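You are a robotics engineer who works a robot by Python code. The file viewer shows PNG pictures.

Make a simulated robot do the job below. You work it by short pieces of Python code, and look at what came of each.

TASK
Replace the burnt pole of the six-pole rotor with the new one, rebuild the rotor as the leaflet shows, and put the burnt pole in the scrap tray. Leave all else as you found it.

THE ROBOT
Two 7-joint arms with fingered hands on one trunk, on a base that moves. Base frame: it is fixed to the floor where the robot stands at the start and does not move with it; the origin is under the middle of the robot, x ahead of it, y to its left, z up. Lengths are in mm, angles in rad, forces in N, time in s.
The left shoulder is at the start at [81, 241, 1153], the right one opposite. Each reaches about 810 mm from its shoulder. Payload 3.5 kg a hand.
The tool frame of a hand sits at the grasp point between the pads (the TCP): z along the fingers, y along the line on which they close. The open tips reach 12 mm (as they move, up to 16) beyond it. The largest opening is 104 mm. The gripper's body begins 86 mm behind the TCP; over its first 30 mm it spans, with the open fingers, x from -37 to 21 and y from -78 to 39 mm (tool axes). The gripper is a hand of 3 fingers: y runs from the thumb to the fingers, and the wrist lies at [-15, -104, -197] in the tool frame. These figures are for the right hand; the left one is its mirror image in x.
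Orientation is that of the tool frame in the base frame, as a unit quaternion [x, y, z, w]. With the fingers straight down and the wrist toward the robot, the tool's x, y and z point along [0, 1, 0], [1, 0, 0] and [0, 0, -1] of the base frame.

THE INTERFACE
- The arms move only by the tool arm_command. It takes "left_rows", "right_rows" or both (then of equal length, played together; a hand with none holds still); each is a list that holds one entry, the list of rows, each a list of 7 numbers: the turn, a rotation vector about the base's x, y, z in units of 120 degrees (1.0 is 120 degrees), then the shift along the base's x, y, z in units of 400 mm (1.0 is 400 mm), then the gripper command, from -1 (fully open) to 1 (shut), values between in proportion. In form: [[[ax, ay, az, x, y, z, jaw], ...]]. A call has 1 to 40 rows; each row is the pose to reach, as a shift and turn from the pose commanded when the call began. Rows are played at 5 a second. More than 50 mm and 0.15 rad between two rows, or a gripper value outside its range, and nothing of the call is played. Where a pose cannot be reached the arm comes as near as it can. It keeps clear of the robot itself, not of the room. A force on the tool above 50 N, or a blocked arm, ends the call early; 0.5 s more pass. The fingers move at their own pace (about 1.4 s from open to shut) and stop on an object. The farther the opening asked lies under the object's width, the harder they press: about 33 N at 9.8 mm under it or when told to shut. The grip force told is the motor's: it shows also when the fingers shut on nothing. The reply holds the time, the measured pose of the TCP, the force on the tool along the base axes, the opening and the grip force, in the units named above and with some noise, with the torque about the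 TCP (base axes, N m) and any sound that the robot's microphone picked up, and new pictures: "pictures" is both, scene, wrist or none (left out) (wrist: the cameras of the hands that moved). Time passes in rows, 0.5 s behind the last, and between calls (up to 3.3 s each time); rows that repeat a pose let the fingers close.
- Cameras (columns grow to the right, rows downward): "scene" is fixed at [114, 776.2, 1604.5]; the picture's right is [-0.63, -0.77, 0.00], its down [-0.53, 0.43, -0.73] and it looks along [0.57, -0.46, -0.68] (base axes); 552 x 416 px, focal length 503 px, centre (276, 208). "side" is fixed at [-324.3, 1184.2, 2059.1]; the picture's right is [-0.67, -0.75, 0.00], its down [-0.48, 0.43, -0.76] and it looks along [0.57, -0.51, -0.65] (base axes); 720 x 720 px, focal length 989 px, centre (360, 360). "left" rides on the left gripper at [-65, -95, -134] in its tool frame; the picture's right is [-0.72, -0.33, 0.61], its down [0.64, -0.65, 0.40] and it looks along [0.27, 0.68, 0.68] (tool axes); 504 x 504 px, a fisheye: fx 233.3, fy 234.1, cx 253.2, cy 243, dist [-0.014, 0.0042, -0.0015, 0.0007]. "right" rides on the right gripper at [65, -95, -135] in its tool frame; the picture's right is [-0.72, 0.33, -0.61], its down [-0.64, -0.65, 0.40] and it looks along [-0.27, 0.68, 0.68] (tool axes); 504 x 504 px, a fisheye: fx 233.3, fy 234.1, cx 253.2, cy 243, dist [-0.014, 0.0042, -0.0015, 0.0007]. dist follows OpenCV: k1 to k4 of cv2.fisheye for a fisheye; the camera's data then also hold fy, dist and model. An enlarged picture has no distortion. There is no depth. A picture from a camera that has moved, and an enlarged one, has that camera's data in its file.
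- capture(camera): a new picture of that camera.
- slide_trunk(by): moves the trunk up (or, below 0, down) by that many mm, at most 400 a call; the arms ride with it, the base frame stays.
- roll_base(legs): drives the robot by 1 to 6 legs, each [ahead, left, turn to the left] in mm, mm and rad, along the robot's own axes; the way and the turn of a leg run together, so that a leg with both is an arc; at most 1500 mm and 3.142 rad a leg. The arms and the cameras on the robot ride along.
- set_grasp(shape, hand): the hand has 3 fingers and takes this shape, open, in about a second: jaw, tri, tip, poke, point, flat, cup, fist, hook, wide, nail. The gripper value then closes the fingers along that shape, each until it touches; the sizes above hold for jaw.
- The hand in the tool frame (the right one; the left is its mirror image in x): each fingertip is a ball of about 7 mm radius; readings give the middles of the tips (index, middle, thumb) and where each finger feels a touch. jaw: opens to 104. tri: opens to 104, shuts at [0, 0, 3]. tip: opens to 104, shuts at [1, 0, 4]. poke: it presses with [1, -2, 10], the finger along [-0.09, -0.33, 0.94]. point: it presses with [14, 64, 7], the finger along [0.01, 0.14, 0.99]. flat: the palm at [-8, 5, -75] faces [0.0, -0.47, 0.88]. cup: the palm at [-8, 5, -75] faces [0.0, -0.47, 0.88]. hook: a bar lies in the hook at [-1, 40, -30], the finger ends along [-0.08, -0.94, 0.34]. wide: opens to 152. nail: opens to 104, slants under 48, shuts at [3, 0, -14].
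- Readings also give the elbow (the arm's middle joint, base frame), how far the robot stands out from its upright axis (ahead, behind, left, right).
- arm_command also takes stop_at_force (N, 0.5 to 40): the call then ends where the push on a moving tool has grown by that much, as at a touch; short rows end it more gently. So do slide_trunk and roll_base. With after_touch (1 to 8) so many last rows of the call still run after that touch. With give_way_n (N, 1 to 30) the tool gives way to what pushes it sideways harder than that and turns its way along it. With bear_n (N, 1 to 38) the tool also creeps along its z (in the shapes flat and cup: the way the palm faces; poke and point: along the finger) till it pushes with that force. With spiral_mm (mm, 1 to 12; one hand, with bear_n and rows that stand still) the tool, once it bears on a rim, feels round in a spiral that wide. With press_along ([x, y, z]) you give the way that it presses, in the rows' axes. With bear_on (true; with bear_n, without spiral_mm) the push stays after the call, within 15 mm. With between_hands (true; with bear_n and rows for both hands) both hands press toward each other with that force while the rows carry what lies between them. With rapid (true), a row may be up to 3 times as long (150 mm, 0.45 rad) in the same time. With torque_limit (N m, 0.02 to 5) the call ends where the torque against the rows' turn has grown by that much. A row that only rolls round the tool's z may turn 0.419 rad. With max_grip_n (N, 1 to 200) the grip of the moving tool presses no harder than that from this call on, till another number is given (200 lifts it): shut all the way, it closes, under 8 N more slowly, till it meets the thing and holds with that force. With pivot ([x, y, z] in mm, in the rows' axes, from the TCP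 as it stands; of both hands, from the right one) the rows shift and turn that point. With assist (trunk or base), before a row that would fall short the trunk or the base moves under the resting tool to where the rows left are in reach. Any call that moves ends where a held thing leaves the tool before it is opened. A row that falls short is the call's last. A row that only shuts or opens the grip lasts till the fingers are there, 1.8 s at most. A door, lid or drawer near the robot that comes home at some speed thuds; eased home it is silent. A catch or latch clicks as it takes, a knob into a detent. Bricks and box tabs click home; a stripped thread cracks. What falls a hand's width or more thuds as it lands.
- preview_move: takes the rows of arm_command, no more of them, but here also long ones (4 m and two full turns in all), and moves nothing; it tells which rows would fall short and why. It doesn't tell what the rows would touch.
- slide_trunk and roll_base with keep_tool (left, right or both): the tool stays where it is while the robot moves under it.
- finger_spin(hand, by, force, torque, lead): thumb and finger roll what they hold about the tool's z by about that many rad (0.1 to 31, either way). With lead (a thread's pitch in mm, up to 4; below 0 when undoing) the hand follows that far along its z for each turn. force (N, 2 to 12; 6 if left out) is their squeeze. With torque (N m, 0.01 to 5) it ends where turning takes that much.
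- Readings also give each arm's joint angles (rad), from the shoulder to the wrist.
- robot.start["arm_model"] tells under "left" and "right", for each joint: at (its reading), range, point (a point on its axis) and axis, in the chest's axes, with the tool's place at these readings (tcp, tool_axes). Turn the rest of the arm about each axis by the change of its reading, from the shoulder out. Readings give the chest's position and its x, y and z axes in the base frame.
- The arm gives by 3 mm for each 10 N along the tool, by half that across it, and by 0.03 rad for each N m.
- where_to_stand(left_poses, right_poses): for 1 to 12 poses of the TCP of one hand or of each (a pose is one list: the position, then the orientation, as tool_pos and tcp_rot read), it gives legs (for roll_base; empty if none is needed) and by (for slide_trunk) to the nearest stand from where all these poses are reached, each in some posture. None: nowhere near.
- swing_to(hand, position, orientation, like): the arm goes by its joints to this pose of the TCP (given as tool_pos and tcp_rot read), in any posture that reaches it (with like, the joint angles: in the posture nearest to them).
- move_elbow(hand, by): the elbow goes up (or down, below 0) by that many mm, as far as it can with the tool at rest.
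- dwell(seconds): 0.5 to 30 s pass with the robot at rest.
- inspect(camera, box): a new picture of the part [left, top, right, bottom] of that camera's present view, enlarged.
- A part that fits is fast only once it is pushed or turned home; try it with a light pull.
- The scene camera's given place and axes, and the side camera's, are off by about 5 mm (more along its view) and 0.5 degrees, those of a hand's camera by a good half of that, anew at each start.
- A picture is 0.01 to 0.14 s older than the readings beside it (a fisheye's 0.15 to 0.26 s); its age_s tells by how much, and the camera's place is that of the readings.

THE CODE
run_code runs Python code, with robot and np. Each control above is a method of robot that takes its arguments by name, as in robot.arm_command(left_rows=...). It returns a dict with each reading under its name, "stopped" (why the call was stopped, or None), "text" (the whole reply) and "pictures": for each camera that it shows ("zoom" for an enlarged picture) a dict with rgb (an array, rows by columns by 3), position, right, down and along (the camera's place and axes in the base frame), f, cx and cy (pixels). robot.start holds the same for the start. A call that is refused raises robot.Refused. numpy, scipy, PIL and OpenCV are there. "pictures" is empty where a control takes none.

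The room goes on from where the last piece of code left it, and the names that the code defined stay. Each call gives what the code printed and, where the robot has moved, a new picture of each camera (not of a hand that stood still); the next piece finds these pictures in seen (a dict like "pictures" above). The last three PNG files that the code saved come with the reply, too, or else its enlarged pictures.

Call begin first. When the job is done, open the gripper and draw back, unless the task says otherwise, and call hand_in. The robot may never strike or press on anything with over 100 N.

Request:
begin()

```text
The code runs in /workdir/runs/start0.
t: 0.0
left_tool_pos: [355.8, 457.5, 1027.8]
left_tcp_rot: [0.708, 0.706, -0.001, 0.0]
left_force: [0.5, 0.0, -0.8]
left_moment: [0.01, -0.06, -0.04]
left_finger_gap: 103.6
left_grip_force: 0.1
left_shape: jaw
left_fingertips: [[-5.8, 57.9, 3.4], [11.1, 58.7, 4.2], [0.7, -59.6, 1.8]]
left_joint angles: [-0.293, 1.105, 1.091, 2.272, 1.377, -1.653, 0.278]
left_elbow: [42.4, 521.5, 1046.2]
right_tool_pos: [471.7, -14.7, 1135.9]
right_tcp_rot: [0.707, 0.707, 0.0, 0.0]
right_force: [-0.4, 0.6, 0.3]
right_moment: [-0.01, -0.02, 0.02]
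right_finger_gap: 103.4
right_grip_force: 0.1
right_shape: jaw
right_fingertips: [[5.4, 57.4, 3.0], [-10.8, 59.1, 4.8], [-0.3, -59.0, 2.3]]
right_joint angles: [1.876, 0.209, -1.091, 1.831, 1.133, -2.011, 1.4]
right_elbow: [376.2, -276.4, 1208.0]
trunk travel left (down, up): [-250.0, 504.0]
robot x, y, heading: [1.5, 1.4, -0.002]
stands out: [548.0, 240.0, 586.0, 340.0]
chest position: [62.1, 0.3, 1155.2]
chest axes: [[0.9853, 0.0, -0.1709], [0.0, 1.0, 0.0], [0.1709, 0.0, 0.9853]]
at 0 s; pictures: scene, right, left, side
```

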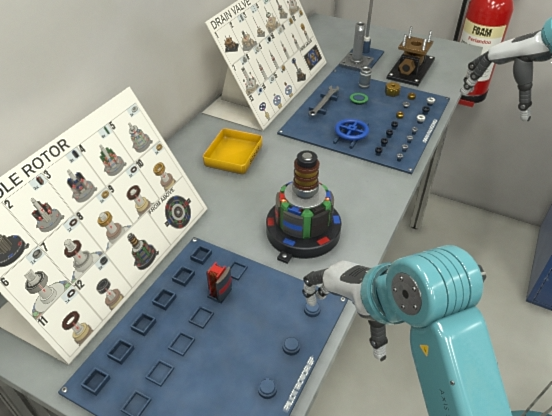

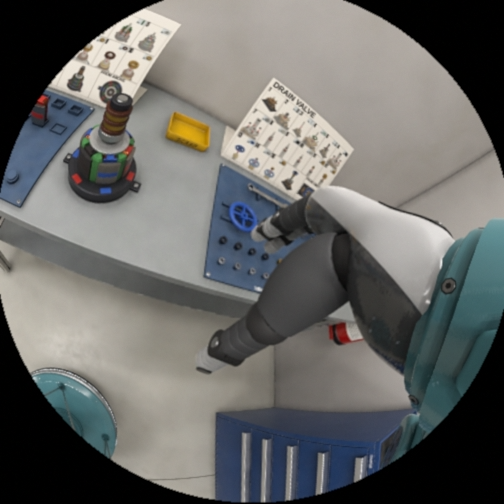

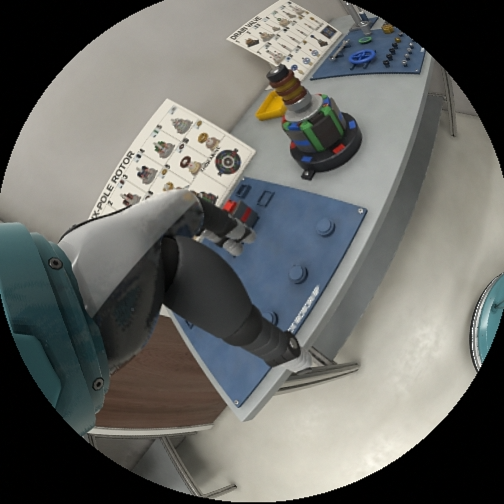

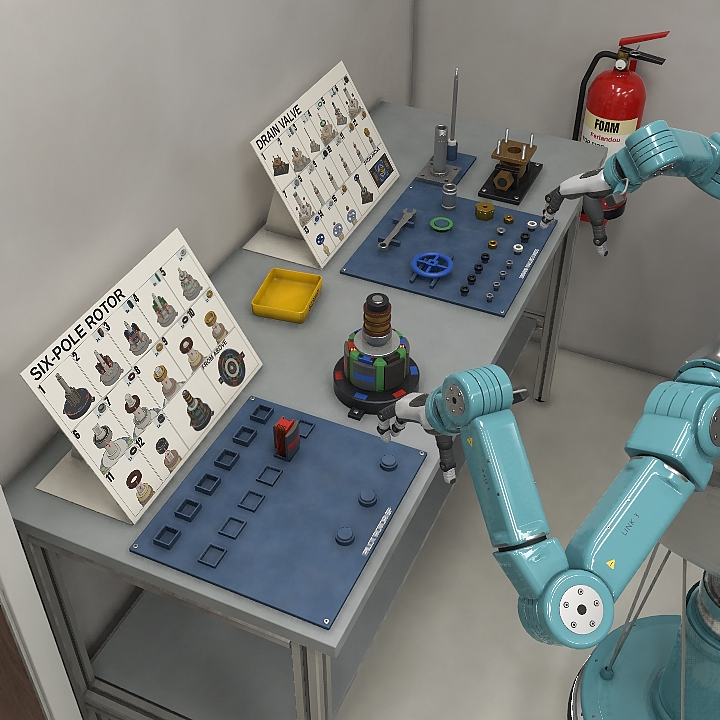

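```python
from PIL import Image
def save(p,name,scale=1):
    im=Image.fromarray(np.asarray(p['rgb']).astype('uint8'))
    if scale!=1: im=im.resize((int(im.width*scale),int(im.height*scale)),Image.LANCZOS)
    im.save(name)
print(robot.start.keys())
r=robot.inspect(camera='side',box=[10,220,280,530]); print(r['text']); save(r['pictures']['zoom'],'a.png'); print(r['pictures']['zoom']['rgb'].shape, {k:v for k,v in r['pictures']['zoom'].items() if k!='rgb'})
r=robot.inspect(camera='side',box=[310,280,450,430]); save(r['pictures']['zoom'],'b.png')
r=robot.inspect(camera='scene',box=[245,140,365,270]); save(r['pictures']['zoom'],'c.png')
```

```text
dict_keys(['stopped', 'text', 't', 'left_tool_pos', 'left_tcp_rot', 'left_force', 'left_moment', 'left_finger_gap', 'left_grip_force', 'left_shape', 'left_fingertips', 'left_joint angles', 'left_elbow', 'right_tool_pos', 'right_tcp_rot', 'right_force', 'right_moment', 'right_finger_gap', 'right_grip_force', 'right_shape', 'right_fingertips', 'right_joint angles', 'right_elbow', 'trunk travel left (down, up)', 'robot x, y, heading', 'stands out', 'chest position', 'chest axes', 'pictures', 'arm_model'])
2.32 times; it has an f, cx and cy of its own
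(720, 720, 3) {'position': array([-324.3, 1184.2, 2059.1]), 'right': array([-0.6658, -0.7461,  0.    ]), 'down': array([-0.4831,  0.4311, -0.7621]), 'along': array([ 0.5686, -0.5074, -0.6475]), 'f': 2297.2, 'cx': 836.1, 'cy': 325.2, 'age_s': 0.083}
at 0 s; pictures: a.png, b.png, c.png
```

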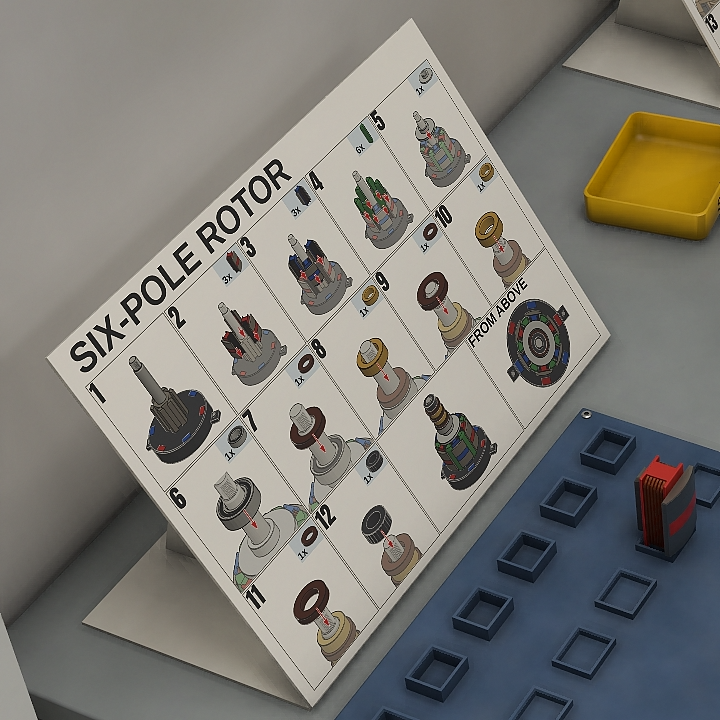

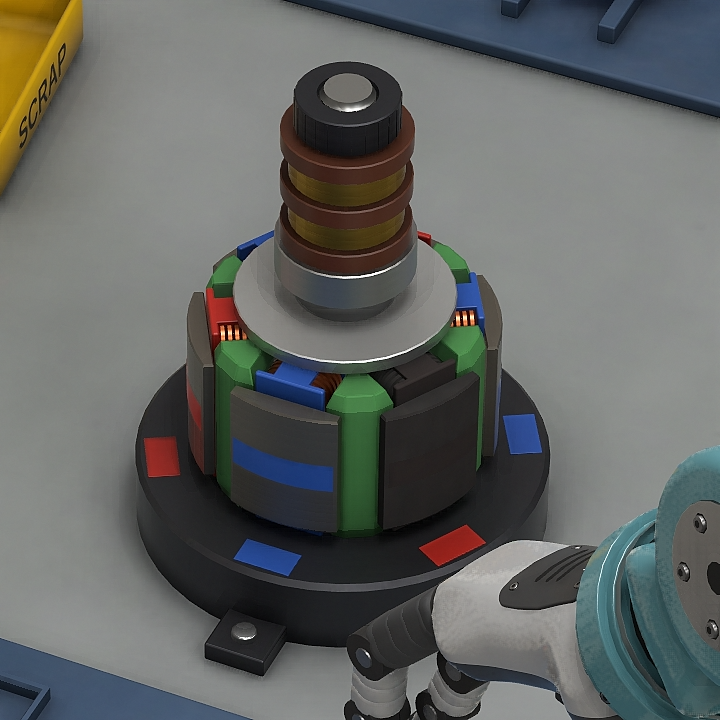

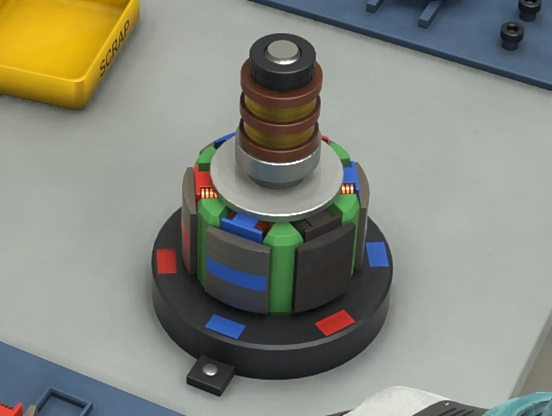

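```python
import cv2
def ray(p,u,v):
    d=np.array(p['along'])+np.array(p['right'])*(u-p['cx'])/p['f']+np.array(p['down'])*(v-p['cy'])/p.get('fy',p['f'])
    return d/np.linalg.norm(d)
def proj(p,X):
    d=np.array(X,float)-np.array(p['position']); z=d@np.array(p['along'])
    return np.array([p['cx']+p['f']*(d@np.array(p['right']))/z, p['cy']+p.get('fy',p['f'])*(d@np.array(p['down']))/z])
# leaflet mosaic
src=np.float32([[47,358],[413,18],[611,339],[313,707]])
zf=2297.2;zcx=836.1;zcy=325.2
srcn=np.float32([[(u-zcx)/zf,(v-zcy)/zf] for u,v in src])
W,H=2000,1400
dst=np.float32([[0,0],[W,0],[W,H],[0,H]])
Hm=cv2.getPerspectiveTransform(srcn,dst)
out=np.zeros((H,W,3),np.uint8)
for x0 in (15,100,160):
  for y0 in (220,320,410):
    r=robot.inspect(camera='side',box=[x0,y0,x0+120,y0+120]); p=r['pictures']['zoom']
    K=np.array([[1/p['f'],0,-p['cx']/p['f']],[0,1/p['f'],-p['cy']/p['f']],[0,0,1]])
    w=cv2.warpPerspective(p['rgb'],Hm@K,(W,H),flags=cv2.INTER_CUBIC)
    m=cv2.warpPerspective(np.ones(p['rgb'].shape[:2],np.uint8)*255,Hm@K,(W,H)); m=cv2.erode(m,np.ones((9,9),np.uint8))>250
    out[m]=w[m]
Image.fromarray(out[:, :1100]).save('a.png');Image.fromarray(out[:, 900:]).save('b.png')
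```

```text
at 0 s; pictures: a.png, b.png
```

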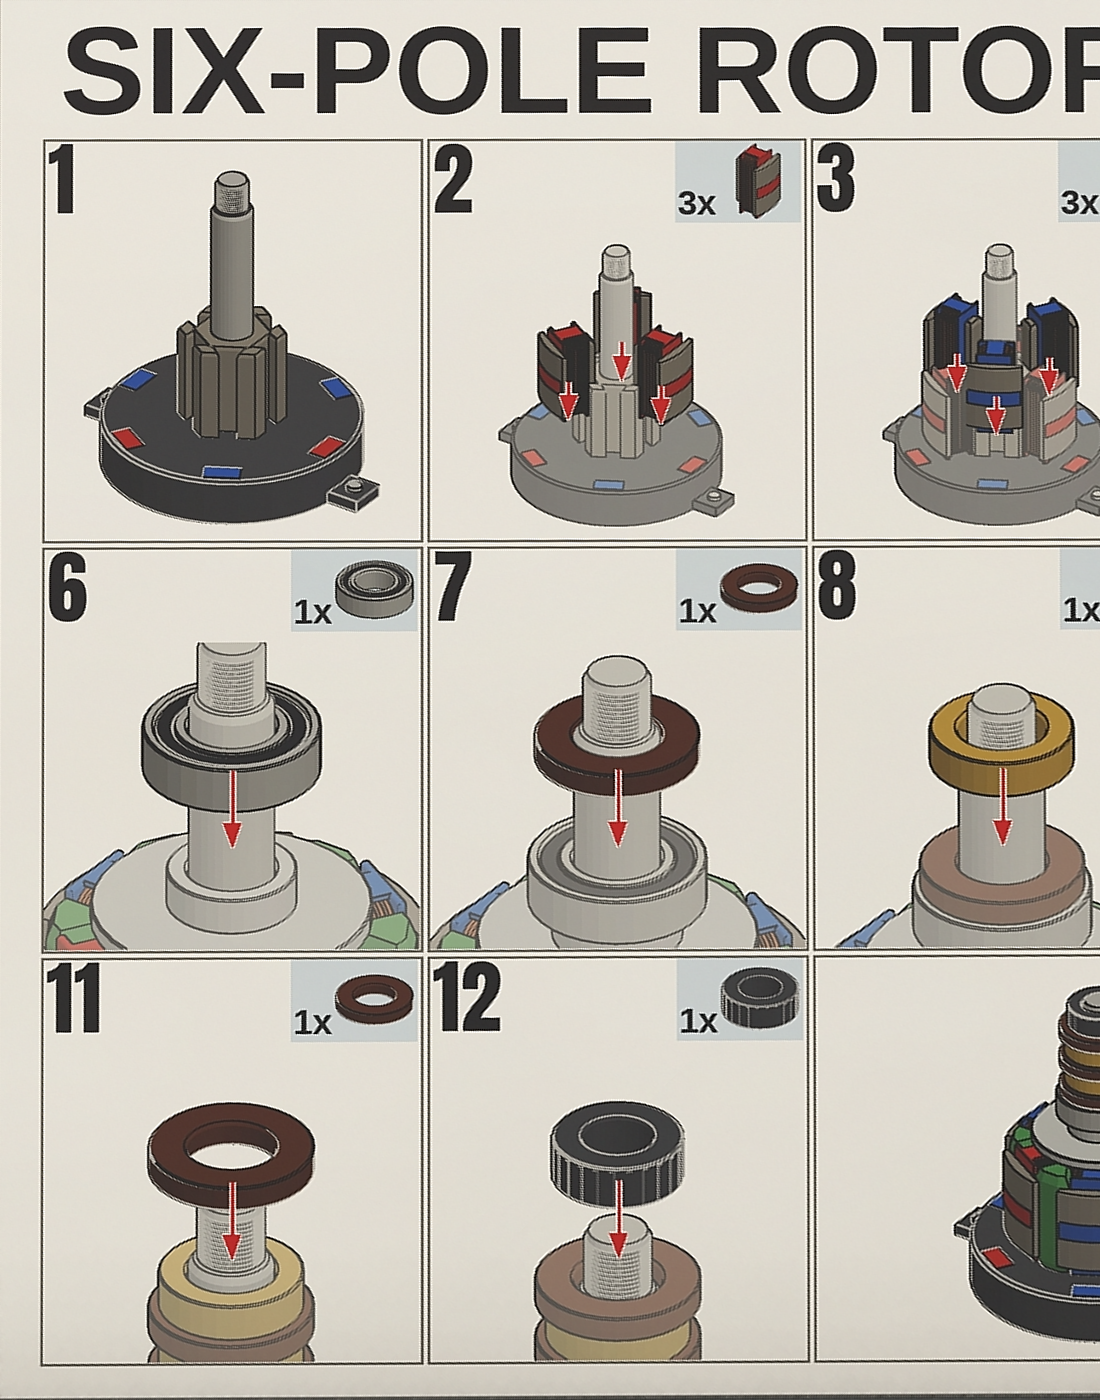

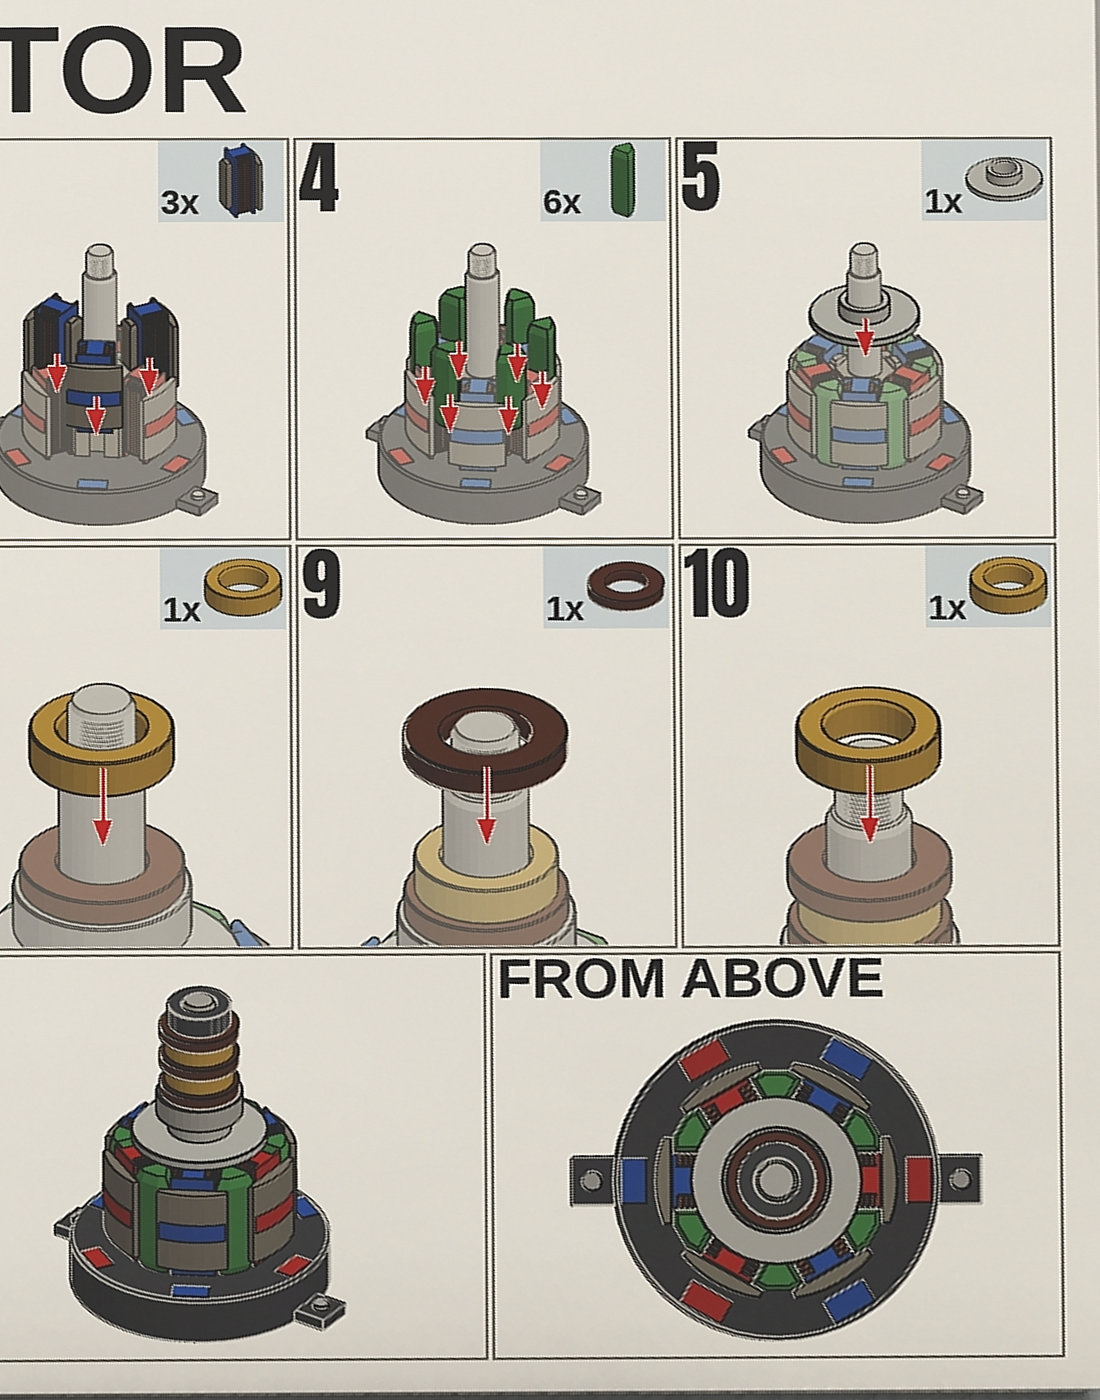

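```python
def zoom(cam,box,name=None):
    r=robot.inspect(camera=cam,box=[int(b) for b in box]); p=r['pictures']['zoom']
    if name: save(p,name)
    return p
z1=zoom('side',[120,370,440,650],'a.png')
z2=zoom('side',[230,390,350,510],'b.png')
z3=zoom('scene',[175,235,275,335],'c.png')
import json
print(json.dumps(robot.start['arm_model'],default=lambda o:np.asarray(o).tolist()))
print([m for m in dir(robot) if not m.startswith('_')])
```

```text
{"left": {"at": [-0.29356, 1.10462, 1.09153, 2.27277, 1.37689, -1.65265, 0.27663], "range": [[-1.15192, 2.96706], [-0.40143, 2.56563], [-2.56563, 2.56563], [0.03491, 2.51327], [-2.86234, 2.86234], [-2.00713, 2.00713], [-3.00197, 3.00197]], "point": [[20.0, 173.5, 0.0], [20.0, 240.5, 0.0], [8.2, 321.3, -38.9], [0.0, 521.4, -111.8], [62.7, 524.1, -42.4], [175.6, 472.6, 100.6], [215.7, 472.6, 63.0]], "axis": [[0.0, -1.0, 0.0], [0.9572, 0.0, -0.2893], [0.1301, -0.8933, 0.4303], [0.7302, -0.2073, -0.6511], [-0.5962, 0.2723, -0.7553], [-0.1869, -0.962, -0.1993], [-0.7295, 0.0, 0.684]], "slides": [false, false, false, false, false, false, false], "tcp": [312.2, 457.5, -75.9], "tool_axes": [[0.0, 1.0, 0.0], [0.9853, 0.0, 0.1709], [0.1709, 0.0, -0.9853]]}, "right": {"at": [1.87571, 0.20874, -1.09083, 1.8312, 1.13342, -2.00992, 1.39923], "range": [[-1.15192, 2.96706], [-0.40143, 2.56563], [-2.56563, 2.56563], [0.03491, 2.51327], [-2.86234, 2.86234], [-2.00713, 2.00713], [-3.00197, 3.00197]], "point": [[20.0, -173.5, 0.0], [20.0, -240.5, 0.0], [104.4, -259.3, 26.6], [302.5, -278.1, 102.8], [310.4, -198.0, 150.6], [271.7, -29.1, 226.9], [311.8, -29.1, 189.3]], "axis": [[0.0, -1.0, 0.0], [0.3002, 0.0, -0.9539], [0.9332, -0.2073, 0.2937], [-0.3576, -0.4517, 0.8174], [-0.2048, 0.8919, 0.4033], [0.6739, -0.1704, 0.7189], [0.7295, 0.0, -0.6839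]], "slides": [false, false, false, false, false, false, false], "tcp": [408.3, -14.1, 50.4], "tool_axes": [[-0.0002, 1.0, -0.0003], [0.9853, 0.0003, 0.171], [0.171, -0.0002, -0.9853]]}}
['Refused', 'start']
at 0 s; pictures: a.png, b.png, c.png
```

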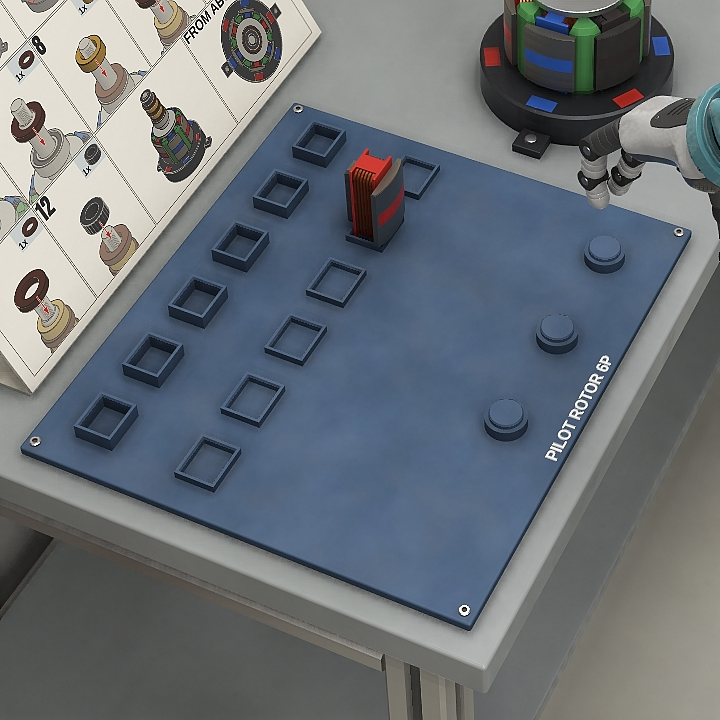

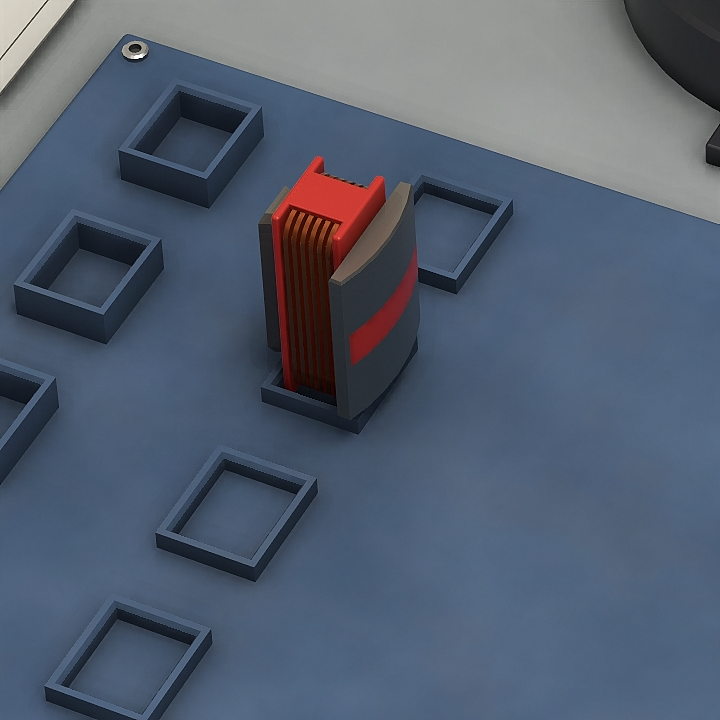

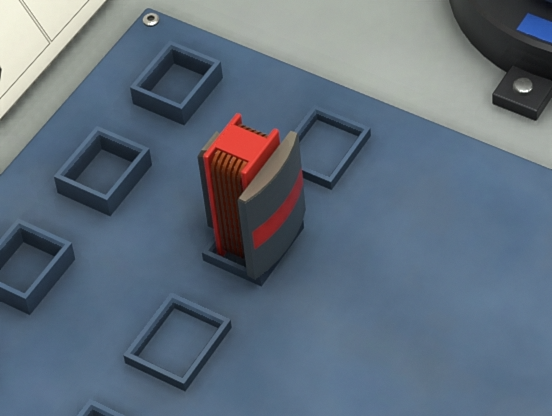

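```python
zl=zoom('left',[250,55,380,185],'a.png')
zr=zoom('right',[45,85,165,205],'b.png')
zs=zoom('side',[310,280,450,430],'c.png')
zc=zoom('scene',[245,140,365,270])
for z in (zl,zr,zs,zc): print({k:v for k,v in z.items() if k!='rgb'}, z['rgb'].shape)
print({k:v for k,v in robot.start['pictures']['left'].items() if k!='rgb'})
```

```text
{'position': array([ 261.2,  392.1, 1162. ]), 'right': array([-0.3259, -0.7195, -0.6132]), 'down': array([-0.6532,  0.6402, -0.4041]), 'along': array([ 0.6835,  0.269 , -0.6787]), 'f': 513.9, 'cx': 41.9, 'cy': 634.0, 'age_s': 0.233} (504, 504, 3)
{'position': array([ 378.2,   49.9, 1271.2]), 'right': array([ 0.3273, -0.7191,  0.6129]), 'down': array([-0.6524, -0.6412, -0.4039]), 'along': array([ 0.6835, -0.2677, -0.679 ]), 'f': 255.6, 'cx': 548.0, 'cy': 548.0, 'age_s': 0.182} (504, 504, 3)
{'position': array([-324.3, 1184.2, 2059.1]), 'right': array([-0.6658, -0.7461,  0.    ]), 'down': array([-0.4831,  0.4311, -0.7621]), 'along': array([ 0.5686, -0.5074, -0.6475]), 'f': 4747.6, 'cx': 264.0, 'cy': 384.0, 'age_s': 0.083} (720, 720, 3)
{'position': array([ 114. ,  776.2, 1604.5]), 'right': array([-0.6326, -0.7745,  0.    ]), 'down': array([-0.5294,  0.4324, -0.7299]), 'along': array([ 0.5653, -0.4617, -0.6836]), 'f': 1610.9, 'cx': 183.2, 'cy': 217.6, 'age_s': 0.1} (416, 552, 3)
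{'position': array([ 261.2,  392.1, 1162. ]), 'right': array([-0.3259, -0.7195, -0.6132]), 'down': array([-0.6532,  0.6402, -0.4041]), 'along': array([ 0.6835,  0.269 , -0.6787]), 'f': 233.3, 'cx': 253.2, 'cy': 243.0, 'fy': 234.1, 'dist': array([-0.014 ,  0.0042, -0.0015,  0.0007]), 'model': 'fisheye', 'age_s': 0.233}
at 0 s; pictures: a.png, b.png, c.png
```

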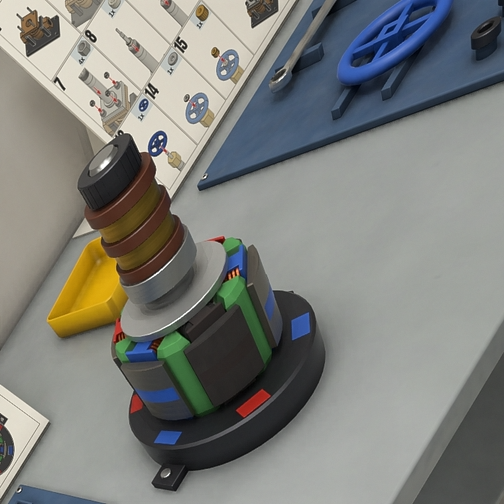

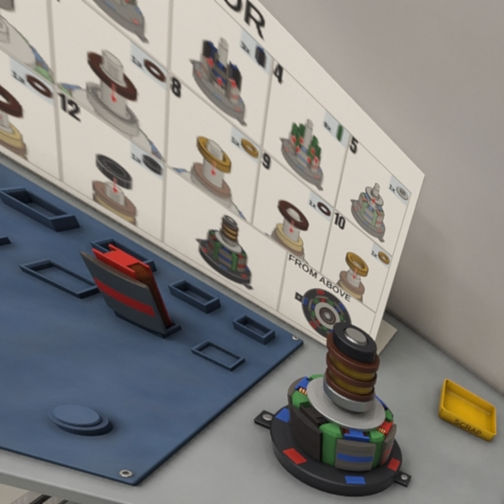

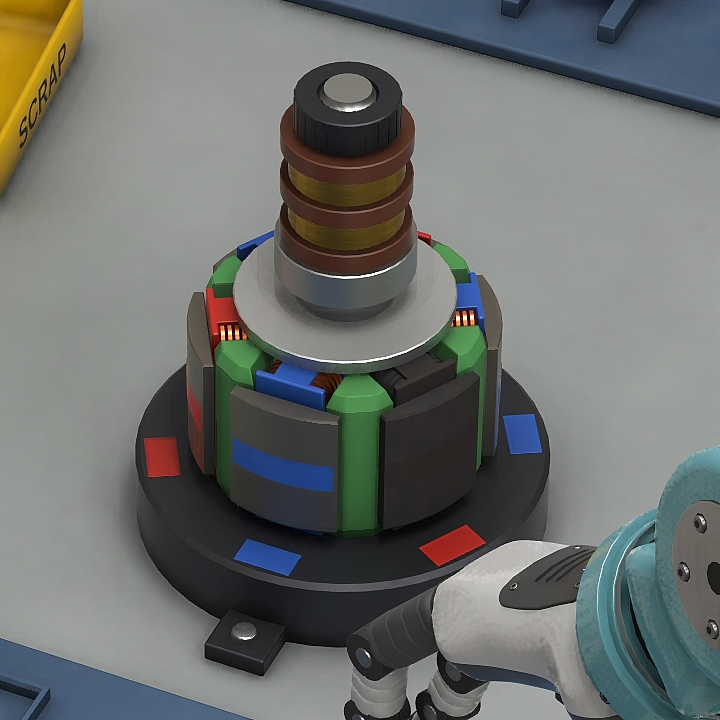

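```python
def fray(p,u,v):
    if p.get('model')=='fisheye':
        K=np.array([[p['f'],0,p['cx']],[0,p['fy'],p['cy']],[0,0,1]])
        x=(u-p['cx'])/p['f']; y=(v-p['cy'])/p['fy']; td=np.hypot(x,y); k=p['dist']; t=td
        for _ in range(10): t=td/(1+k[0]*t**2+k[1]*t**4+k[2]*t**6+k[3]*t**8)
        s=np.sin(t)/max(td,1e-9)
        return np.array(p['right'])*x*s+np.array(p['down'])*y*s+np.array(p['along'])*np.cos(t)
    return ray(p,u,v)
def fproj(p,X):
    if p.get('model')!='fisheye': return proj(p,X)
    d=np.array(X,float)-np.array(p['position']); x=d@p['right'];y=d@p['down'];z=d@p['along']
    r=np.hypot(x,y); t=np.arctan2(r,z);k=p['dist']; td=t*(1+k[0]*t**2+k[1]*t**4+k[2]*t**6+k[3]*t**8)
    return np.array([p['cx']+p['f']*td*x/r,p['cy']+p['fy']*td*y/r])
def tri(obs):
    A=np.zeros((3,3));b=np.zeros(3);L=[]
    for p,(u,v) in obs:
        d=fray(p,u,v);M=np.eye(3)-np.outer(d,d);A+=M;b+=M@p['position'];L.append((M,p['position']))
    X=np.linalg.solve(A,b)
    return X.round(1),[round(float(np.linalg.norm(M@(X-o))),1) for M,o in L]
def onz(p,uv,z):
    d=fray(p,*uv);o=np.array(p['position']);return (o+d*(z-o[2])/d[2]).round(1)
print('top',tri([(zl,(103,160)),(zr,(355,335)),(zs,(348,91)),(zc,(282,51))]))
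print('screw',tri([(zl,(165,473)),(zr,(266,417)),(zs,(244,631)),(zc,(209,370))]))
print('red',tri([(zl,(253,403)),(zr,(294,457)),(zs,(452,545)),(zc,(335,322))]))
print('blue1',tri([(zl,(168,438)),(zs,(268,557)),(zc,(225,326))]))
print('blue2',tri([(zl,(300,325)),(zr,(355,480)),(zs,(522,434)),(zc,(377,254))]))
```

```text
top (array([ 649. ,  269.3, 1049.6]), [6.0, 3.4, 9.3, 3.4])
screw (array([612.4, 350.2, 865.9]), [5.9, 2.6, 9.4, 2.3])
red (array([580. , 276.9, 885.7]), [5.6, 2.7, 9.6, 2.0])
blue1 (array([630.1, 325.4, 875.2]), [4.4, 8.2, 4.5])
blue2 (array([607.4, 215.2, 886. ]), [5.3, 2.1, 9.5, 3.0])
at 0 s; pictures: none, as the robot has not moved
```

```python
S=robot.start['pictures']['side']
for n,uv in dict(matFL=(328,622),matFR=(421,453),matBR=(252,398),matBL=(136,546),peg1=(388,461),peg2=(367,496),peg3=(345,534),newpole=(286,456),w1=(262,413),w6=(167,537),p6=(212,555),tray=(287,298),tabFL=(335,648),tabFR=(600,148),tabBL=(5,490),valvemat=(503,313),valvematB=(344,270),leafL=(136,523),leafR=(263,365)).items():
    print(n,onz(S,uv,855))
```

```text
matFL [330.9 661.  855. ]
matFR [482.9 325.5 855. ]
matBR [783.7 455.9 855. ]
matBL [632.7 792.3 855. ]
peg1 [506.4 379.9 855. ]
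peg2 [471.9 458.5 855. ]
peg3 [436.3 536.8 855. ]
newpole [629.5 500.4 855. ]
w1 [740.5 466.3 855. ]
w6 [615.9 746.9 855. ]
p6 [540.5 715.1 855. ]
tray [976.8 221.8 855. ]
tabFL [291.7 681.4 855. ]
tabFR [ 945.6 -757.8  855. ]
tabBL [874.  889.6 855. ]
valvemat [651.3 -68.1 855. ]
valvematB [973.9  70.9 855. ]
leafL [672.1 767.7 855. ]
leafR [843.  385.5 855. ]
at 0 s; pictures: none, as the robot has not moved
```

```python
import time
from scipy.spatial.transform import Rotation as Rot
np.set_printoptions(precision=3,suppress=True,linewidth=160)
R0=np.array([[0,1,0],[1,0,0],[0,0,-1.]]).T
def Rz(d): return Rot.from_euler('z',d,degrees=True).as_matrix()
def Rx(d): return Rot.from_euler('x',d,degrees=True).as_matrix()
def Ry(d): return Rot.from_euler('y',d,degrees=True).as_matrix()
def down(yaw=0): return Rz(yaw)@R0
def q(R): return Rot.from_matrix(R).as_quat().tolist()
rs=[robot.dwell(seconds=0.5) for _ in range(6)]
for r in rs: print(r['left_tool_pos'],r['left_tcp_rot'],r['left_force'],r['left_moment'],r['left_finger_gap'],r['robot x, y, heading'],r['left_joint angles'])
print(rs[-1]['text'])
def P(p,R): return list(map(float,p))+q(R)
for name,poses in dict(rot=[P((648,268,1040),down(0)),P((648,268,950),down(0)),P((648,268,1100),down(0))],
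   mat=[P((648,268,1100),down(0)),P((506,380,860),down(0)),P((436,537,860),down(0)),P((630,500,920),down(24)),P((740,466,920),down(24))],
   tray=[P((648,268,1100),down(0)),P((506,380,860),down(0)),P((977,222,920),down(0))]).items():
    print(name,robot.where_to_stand(left_poses=poses)['text'])
```

```text
[355.8, 457.5, 1027.8] [0.708, 0.706, -0.001, 0.0] [-0.7, 0.0, -0.7] [0.02, 0.0, 0.0] 103.6 [1.5, 1.4, -0.002] [-0.293, 1.105, 1.091, 2.272, 1.377, -1.653, 0.276]
[355.8, 457.5, 1027.8] [0.708, 0.706, -0.001, 0.0] [0.7, 0.4, -0.1] [0.01, -0.03, 0.0] 103.6 [1.5, 1.4, -0.002] [-0.293, 1.105, 1.091, 2.272, 1.377, -1.653, 0.278]
[355.8, 457.5, 1027.8] [0.708, 0.706, -0.001, 0.0] [0.9, -0.1, -0.4] [0.04, -0.01, -0.04] 103.6 [1.5, 1.4, -0.002] [-0.293, 1.105, 1.091, 2.272, 1.377, -1.653, 0.278]
[355.8, 457.5, 1027.8] [0.708, 0.706, -0.001, 0.0] [0.8, 0.0, 0.8] [0.03, 0.03, 0.01] 103.6 [1.5, 1.4, -0.002] [-0.293, 1.105, 1.091, 2.272, 1.377, -1.653, 0.278]
[355.8, 457.5, 1027.8] [0.708, 0.706, -0.001, 0.0] [-1.1, 0.6, -0.9] [-0.02, 0.02, -0.01] 103.6 [1.5, 1.4, -0.002] [-0.293, 1.105, 1.091, 2.272, 1.377, -1.653, 0.278]
[355.8, 457.5, 1027.8] [0.708, 0.706, -0.001, 0.0] [0.2, -0.4, 0.2] [0.02, 0.0, 0.01] 103.6 [1.5, 1.4, -0.002] [-0.293, 1.105, 1.091, 2.272, 1.377, -1.653, 0.278]
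t: 3.1
left_tool_pos: [355.8, 457.5, 1027.8]
left_tcp_rot: [0.708, 0.706, -0.001, 0.0]
left_force: [0.2, -0.4, 0.2]
left_mean force: [-0.49, -0.09, -0.12]
left_moment: [0.02, 0.0, 0.01]
left_finger_gap: 103.6
left_grip_force: 0.0
left_shape: jaw
left_fingertips: [[-5.8, 57.9, 3.4], [11.1, 58.7, 4.2], [0.7, -59.6, 1.8]]
left_joint angles: [-0.293, 1.105, 1.091, 2.272, 1.377, -1.653, 0.278]
left_elbow: [42.4, 521.5, 1046.2]
right_tool_pos: [471.8, -14.7, 1135.9]
right_tcp_rot: [0.707, 0.707, 0.0, 0.0]
right_force: [0.8, 0.4, 0.7]
right_mean force: [0.2, -0.18, -0.22]
right_moment: [-0.02, 0.01, 0.04]
right_finger_gap: 103.4
right_grip_force: 0.0
right_shape: jaw
right_fingertips: [[5.4, 57.4, 3.0], [-10.8, 59.1, 4.8], [-0.3, -59.0, 2.3]]
right_joint angles: [1.876, 0.209, -1.091, 1.831, 1.133, -2.011, 1.4]
right_elbow: [376.2, -276.4, 1208.0]
trunk travel left (down, up): [-250.0, 504.0]
robot x, y, heading: [1.5, 1.4, -0.002]
stands out: [548.0, 240.0, 586.0, 340.0]
chest position: [62.1, 0.3, 1155.2]
chest axes: [[0.9853, 0.0, -0.1709], [0.0, 1.0, 0.0], [0.1709, 0.0, 0.9853]]
rot legs: [[75.0, 0.0, 0.0]]
by: 0.0
mat legs: [[150.0, 0.0, 0.0]]
by: 0.0
tray legs: [[375.0, -150.0, 0.0]]
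by: 0.0
at 3 s; pictures: scene, side
```

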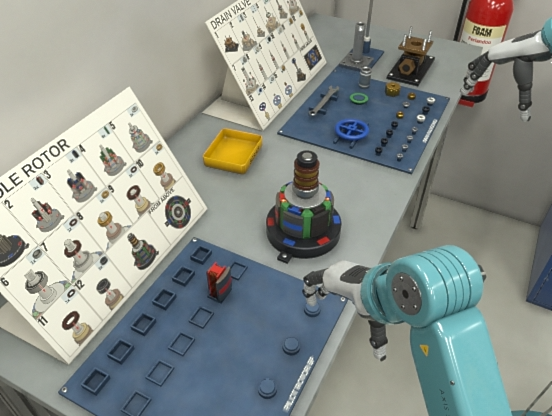

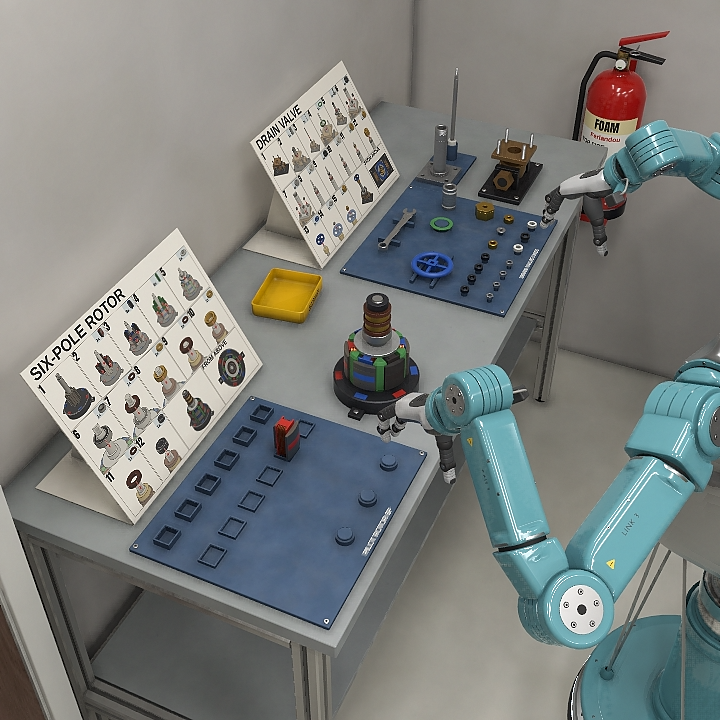

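```python
from scipy.optimize import least_squares
AM=robot.start['arm_model']
def fk(hand,qq,full=False):
    m=AM[hand];R=np.eye(3);t=np.zeros(3);pts=[]
    for i in range(7):
        p=np.array(m['point'][i]);a=np.array(m['axis'][i]);a=a/np.linalg.norm(a)
        pts.append(R@p+t)
        Ri=Rot.from_rotvec(a*(qq[i]-m['at'][i])).as_matrix()
        t=t+R@(p-Ri@p);R=R@Ri
    o=(R@np.array(m['tcp'])+t,R@np.array(m['tool_axes']).T)
    return o+(pts,) if full else o
def ik(hand,p,R,cp,cR,q0=None,n=1):
    m=AM[hand];lo,hi=np.array(m['range']).T;mid=(lo+hi)/2;hw=(hi-lo)/2
    pc=cR.T@(np.array(p)-cp);Rc=cR.T@R
    def f(x):
        a,B=fk(hand,x);return np.r_[(a-pc),200*Rot.from_matrix(B@Rc.T).as_rotvec(),1.0*((x-mid)/hw)**5]
    best=None
    for k in range(n):
        x0=np.clip(np.array(m['at'] if q0 is None else q0),lo+.01,hi-.01) if k==0 else lo+(hi-lo)*np.random.rand(7)
        s=least_squares(f,x0,bounds=(lo,hi),max_nfev=60)
        if best is None or s.cost<best.cost: best=s
    return best.x,np.linalg.norm(best.fun[:6]),np.min(np.minimum(best.x-lo,hi-best.x))
cR0=np.array(robot.start['chest axes']).T
TA=24.4
def uv(u,v,z): return Rz(TA)@np.array([u,v,z],float)
tg=dict(top=(uv(701,-23,1090),down(24)),top0=(uv(701,-23,1090),down(-6)),low=(uv(701,-23,960),down(-6)),lowL=(uv(670,0,1030),down(24)),lowR=(uv(670,0,1030),down(-36)),peg1=(uv(618,137,862),down(24)),peg3=(uv(618,309,862),down(24)),pole=(uv(780,196,920),down(24)),w1=(uv(867,119,920),down(24)),w2=(uv(867,180,920),down(24)))
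for (bu,bv,dz) in [(217,270,0),(217,270,120),(217,270,220),(217,350,120),(260,300,120),(260,300,200)]:
    cp=uv(bu+62,bv,1155+dz);cR=Rz(TA)@cR0
    print((bu,bv,dz),{k:(round(e,1),round(mg,2)) for k,(p,R) in tg.items() for x,e,mg in [ik('right',p,R,cp,cR)]})
```

```text
(217, 270, 0) {'top': (np.float64(0.0), np.float64(0.39)), 'top0': (np.float64(0.0), np.float64(0.36)), 'low': (np.float64(0.0), np.float64(0.27)), 'lowL': (np.float64(0.0), np.float64(0.18)), 'lowR': (np.float64(0.0), np.float64(0.28)), 'peg1': (np.float64(0.0), np.float64(0.06)), 'peg3': (np.float64(0.0), np.float64(0.38)), 'pole': (np.float64(0.0), np.float64(0.55)), 'w1': (np.float64(0.0), np.float64(0.71)), 'w2': (np.float64(0.0), np.float64(0.65))}
(217, 270, 120) {'top': (np.float64(0.0), np.float64(0.28)), 'top0': (np.float64(0.0), np.float64(0.27)), 'low': (np.float64(0.0), np.float64(0.36)), 'lowL': (np.float64(0.0), np.float64(0.15)), 'lowR': (np.float64(0.0), np.float64(0.3)), 'peg1': (np.float64(0.0), np.float64(0.32)), 'peg3': (np.float64(0.0), np.float64(0.37)), 'pole': (np.float64(0.0), np.float64(0.71)), 'w1': (np.float64(0.0), np.float64(0.85)), 'w2': (np.float64(0.0), np.float64(0.7))}
(217, 270, 220) {'top': (np.float64(0.0), np.float64(0.32)), 'top0': (np.float64(0.0), np.float64(0.32)), 'low': (np.float64(0.0), np.float64(0.56)), 'lowL': (np.float64(0.0), np.float64(0.28)), 'lowR': (np.float64(0.0), np.float64(0.29)), 'peg1': (np.float64(0.0), np.float64(0.64)), 'peg3': (np.float64(0.0), np.float64(0.49)), 'pole': (np.float64(0.0), np.float64(0.73)), 'w1': (np.float64(0.0), np.float64(0.73)), 'w2': (np.float64(0.0), np.float64(0.57))}
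(217, 350, 120) {'top': (np.float64(0.0), np.float64(0.39)), 'top0': (np.float64(0.0), np.float64(0.33)), 'low': (np.float64(0.0), np.float64(0.41)), 'lowL': (np.float64(0.0), np.float64(0.24)), 'lowR': (np.float64(0.0), np.float64(0.3)), 'peg1': (np.float64(0.0), np.float64(0.26)), 'peg3': (np.float64(0.0), np.float64(0.4)), 'pole': (np.float64(0.0), np.float64(0.75)), 'w1': (np.float64(0.0), np.float64(0.98)), 'w2': (np.float64(0.0), np.float64(0.9))}
(260, 300, 120) {'top': (np.float64(0.0), np.float64(0.15)), 'top0': (np.float64(0.0), np.float64(0.12)), 'low': (np.float64(0.0), np.float64(0.21)), 'lowL': (np.float64(0.0), np.float64(0.02)), 'lowR': (np.float64(0.0), np.float64(0.13)), 'peg1': (np.float64(0.0), np.float64(0.17)), 'peg3': (np.float64(0.0), np.float64(0.31)), 'pole': (np.float64(0.0), np.float64(0.63)), 'w1': (np.float64(0.0), np.float64(0.87)), 'w2': (np.float64(0.0), np.float64(0.82))}
(260, 300, 200) {'top': (np.float64(0.0), np.float64(0.17)), 'top0': (np.float64(0.0), np.float64(0.14)), 'low': (np.float64(0.0), np.float64(0.37)), 'lowL': (np.float64(0.0), np.float64(0.12)), 'lowR': (np.float64(0.0), np.float64(0.22)), 'peg1': (np.float64(0.0), np.float64(0.44)), 'peg3': (np.float64(0.0), np.float64(0.51)), 'pole': (np.float64(0.0), np.float64(0.78)), 'w1': (np.float64(0.0), np.float64(0.94)), 'w2': (np.float64(0.0), np.float64(0.8))}
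at 3 s; pictures: none, as the robot has not moved
```

```python
r=robot.slide_trunk(by=170); print(r['stopped'],r['chest position'],r['chest axes'])
r=robot.roll_base(legs=[[46,383,0],[0,0,0.426]]); print(r['text'])
```

```text
None [19.0, -0.0, 1326.2] [[0.9986, 0.0, -0.0523], [0.0, 1.0, -0.0001], [0.0523, 0.0001, 0.9986]]
t: 9.4
left_tool_pos: [180.7, 944.5, 1197.7]
left_tcp_rot: [0.541, 0.841, 0.0, 0.0]
left_force: [0.4, 0.5, 0.5]
left_moment: [0.02, 0.0, -0.01]
left_finger_gap: 103.6
left_grip_force: 0.1
left_shape: jaw
left_fingertips: [[-5.8, 57.9, 3.4], [11.1, 58.7, 4.2], [0.7, -59.6, 1.8]]
left_joint angles: [-0.042, 1.117, 0.728, 2.168, 1.26, -1.702, 0.271]
left_elbow: [-123.5, 872.6, 1207.4]
right_tool_pos: [481.3, 562.8, 1305.9]
right_tcp_rot: [0.541, 0.841, 0.0, -0.001]
right_force: [-0.5, -0.4, -0.5]
right_moment: [0.03, 0.0, 0.01]
right_finger_gap: 103.4
right_grip_force: 0.0
right_shape: jaw
right_fingertips: [[5.4, 57.4, 3.0], [-10.8, 59.1, 4.8], [-0.3, -59.0, 2.3]]
right_joint angles: [1.665, 0.155, -1.007, 1.681, 0.963, -2.009, 1.21]
right_elbow: [461.4, 279.5, 1351.6]
trunk travel left (down, up): [-420.0, 334.0]
robot x, y, heading: [46.3, 378.8, 0.427]
stands out: [548.0, 240.0, 588.0, 328.0]
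chest position: [64.8, 388.7, 1325.0]
chest axes: [[0.909, 0.4136, -0.0519], [-0.4141, 0.9102, 0.0002], [0.0473, 0.0213, 0.9987]]
at 9 s; pictures: scene, right, left, side
```

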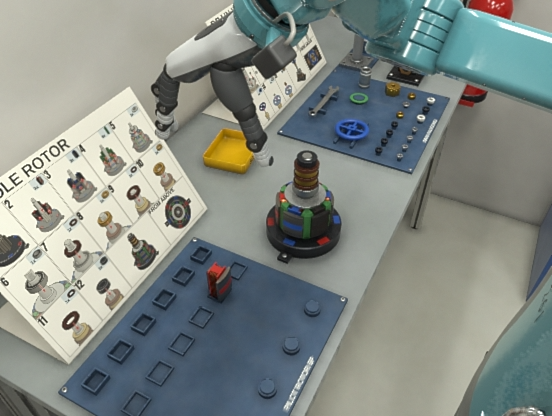

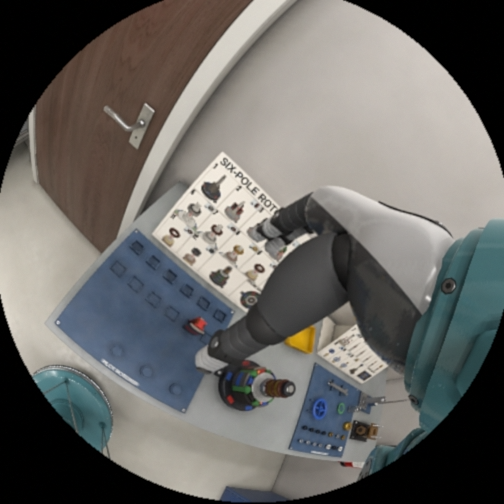

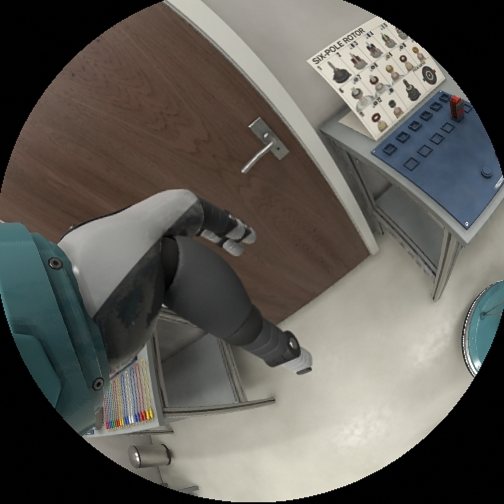

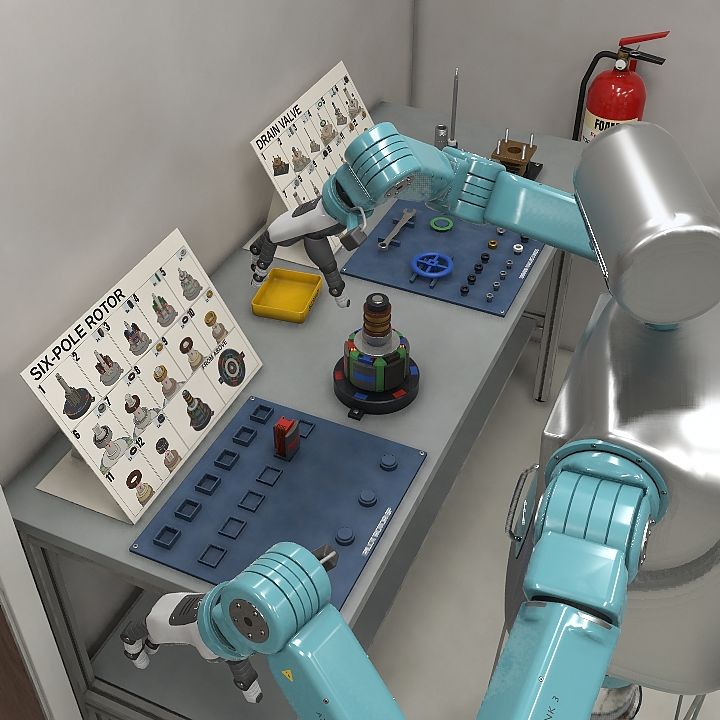

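```python
LAST=r
def meas(hand,r=None):
    r=r or LAST
    return np.array(r[hand+'_tool_pos'],float),Rot.from_quat(r[hand+'_tcp_rot']).as_matrix()
CMD={h:meas(h) for h in ('left','right')}
JAW={'left':-1.,'right':-1.}
def brief(hand,r=None):
    r=r or LAST
    p,R=meas(hand,r)
    e=Rot.from_matrix(R@R0.T).as_euler('ZYX',degrees=True)
    print(f"t{r['t']} {hand} p{p} ypr{e.round(1)} F{r[hand+'_force']} mF{r.get(hand+'_mean force')} M{r[hand+'_moment']} gap{r[hand+'_finger_gap']} grip{r[hand+'_grip_force']} stop:{r['stopped']}")
    known=('t:','left_','right_','trunk travel','robot x','stands out','chest ')
    ex=[l for l in r['text'].split('\n') if not l.startswith(known) or (l.startswith(hand) and ('touch' in l or 'feel' in l))]
    if ex: print('   ',' | '.join(ex))
def mkrows(hand,way,step=25,astep=0.1):
    p0,Ra=CMD[hand];rows=[];pp,Rp,jp=p0,Ra,JAW[hand]
    for w in way:
        p,R,j=w[:3]; p=np.array(p,float)
        rv=Rot.from_matrix(R@Rp.T).as_rotvec()
        n=w[3] if len(w)>3 else max(1,int(np.ceil(max(np.linalg.norm(p-pp)/step,np.linalg.norm(rv)/astep))))
        for i in range(1,n+1):
            s=i/n;Ri=Rot.from_rotvec(rv*s).as_matrix()@Rp
            rows.append(list(Rot.from_matrix(Ri@Ra.T).as_rotvec()/np.radians(120))+list((pp+(p-pp)*s-p0)/400)+[float(jp+(j-jp)*s)])
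        pp,Rp,jp=p,R,j
    return [[float(x) for x in r] for r in rows],(pp,Rp,jp)
def path(hand,way,step=25,astep=0.1,quiet=False,**kw):
    global LAST
    rows,(p,R,j)=mkrows(hand,way,step,astep)
    r=robot.arm_command(**{hand+'_rows':[rows]},**kw);LAST=r;JAW[hand]=j
    special=any(k in kw for k in('bear_n','give_way_n'))
    CMD[hand]=meas(hand) if (r['stopped'] or special) else (p,R)
    if not quiet or r['stopped']: brief(hand)
    return r
def mv(hand,p=None,R=None,jaw=None,hold=0,**kw):
    p=CMD[hand][0] if p is None else np.array(p,float);R=CMD[hand][1] if R is None else R;j=JAW[hand] if jaw is None else jaw
    return path(hand,[(p,R,j)]+([(p,R,j,hold)] if hold else []),**kw)
def rel(hand,d,**kw): return mv(hand,CMD[hand][0]+np.array(d,float),**kw)
def dwell(s=0.5):
    global LAST
    LAST=robot.dwell(seconds=s);return LAST
def preview(hand,p,R):
    rows,_=mkrows(hand,[(p,R,JAW[hand])],40,0.14);print(robot.preview_move(**{hand+'_rows':[rows]})['text'])
preview('right',(520,330,1150),down(24))
mv('right',(520,330,1150),down(24),hold=2); print(LAST['right_joint angles'],LAST['right_elbow'],LAST['chest position'])
```

```text
every row is in reach
right fingertips at the last pose, as now bent (base frame): [[571.0, 360.0, 1147.0], [579.0, 344.0, 1146.0], [466.0, 307.0, 1148.0]]
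t12.4 right p[ 519.   330.1 1151.2] ypr[24.1 -0.2 -0. ] F[-0.3, 0.0, -0.1] mF[0.04, 0.02, 0.13] M[0.02, 0.01, 0.09] gap103.4 grip0.0 stop:None
    right joints allow a turn about the tool's z of: [1.745, -4.014]
[1.431, 1.157, -1.274, 2.386, 1.0, -1.48, 1.211] [420.2, -0.5, 1308.7] [63.0, 388.0, 1328.3]
at 12 s; pictures: scene, right, side
```

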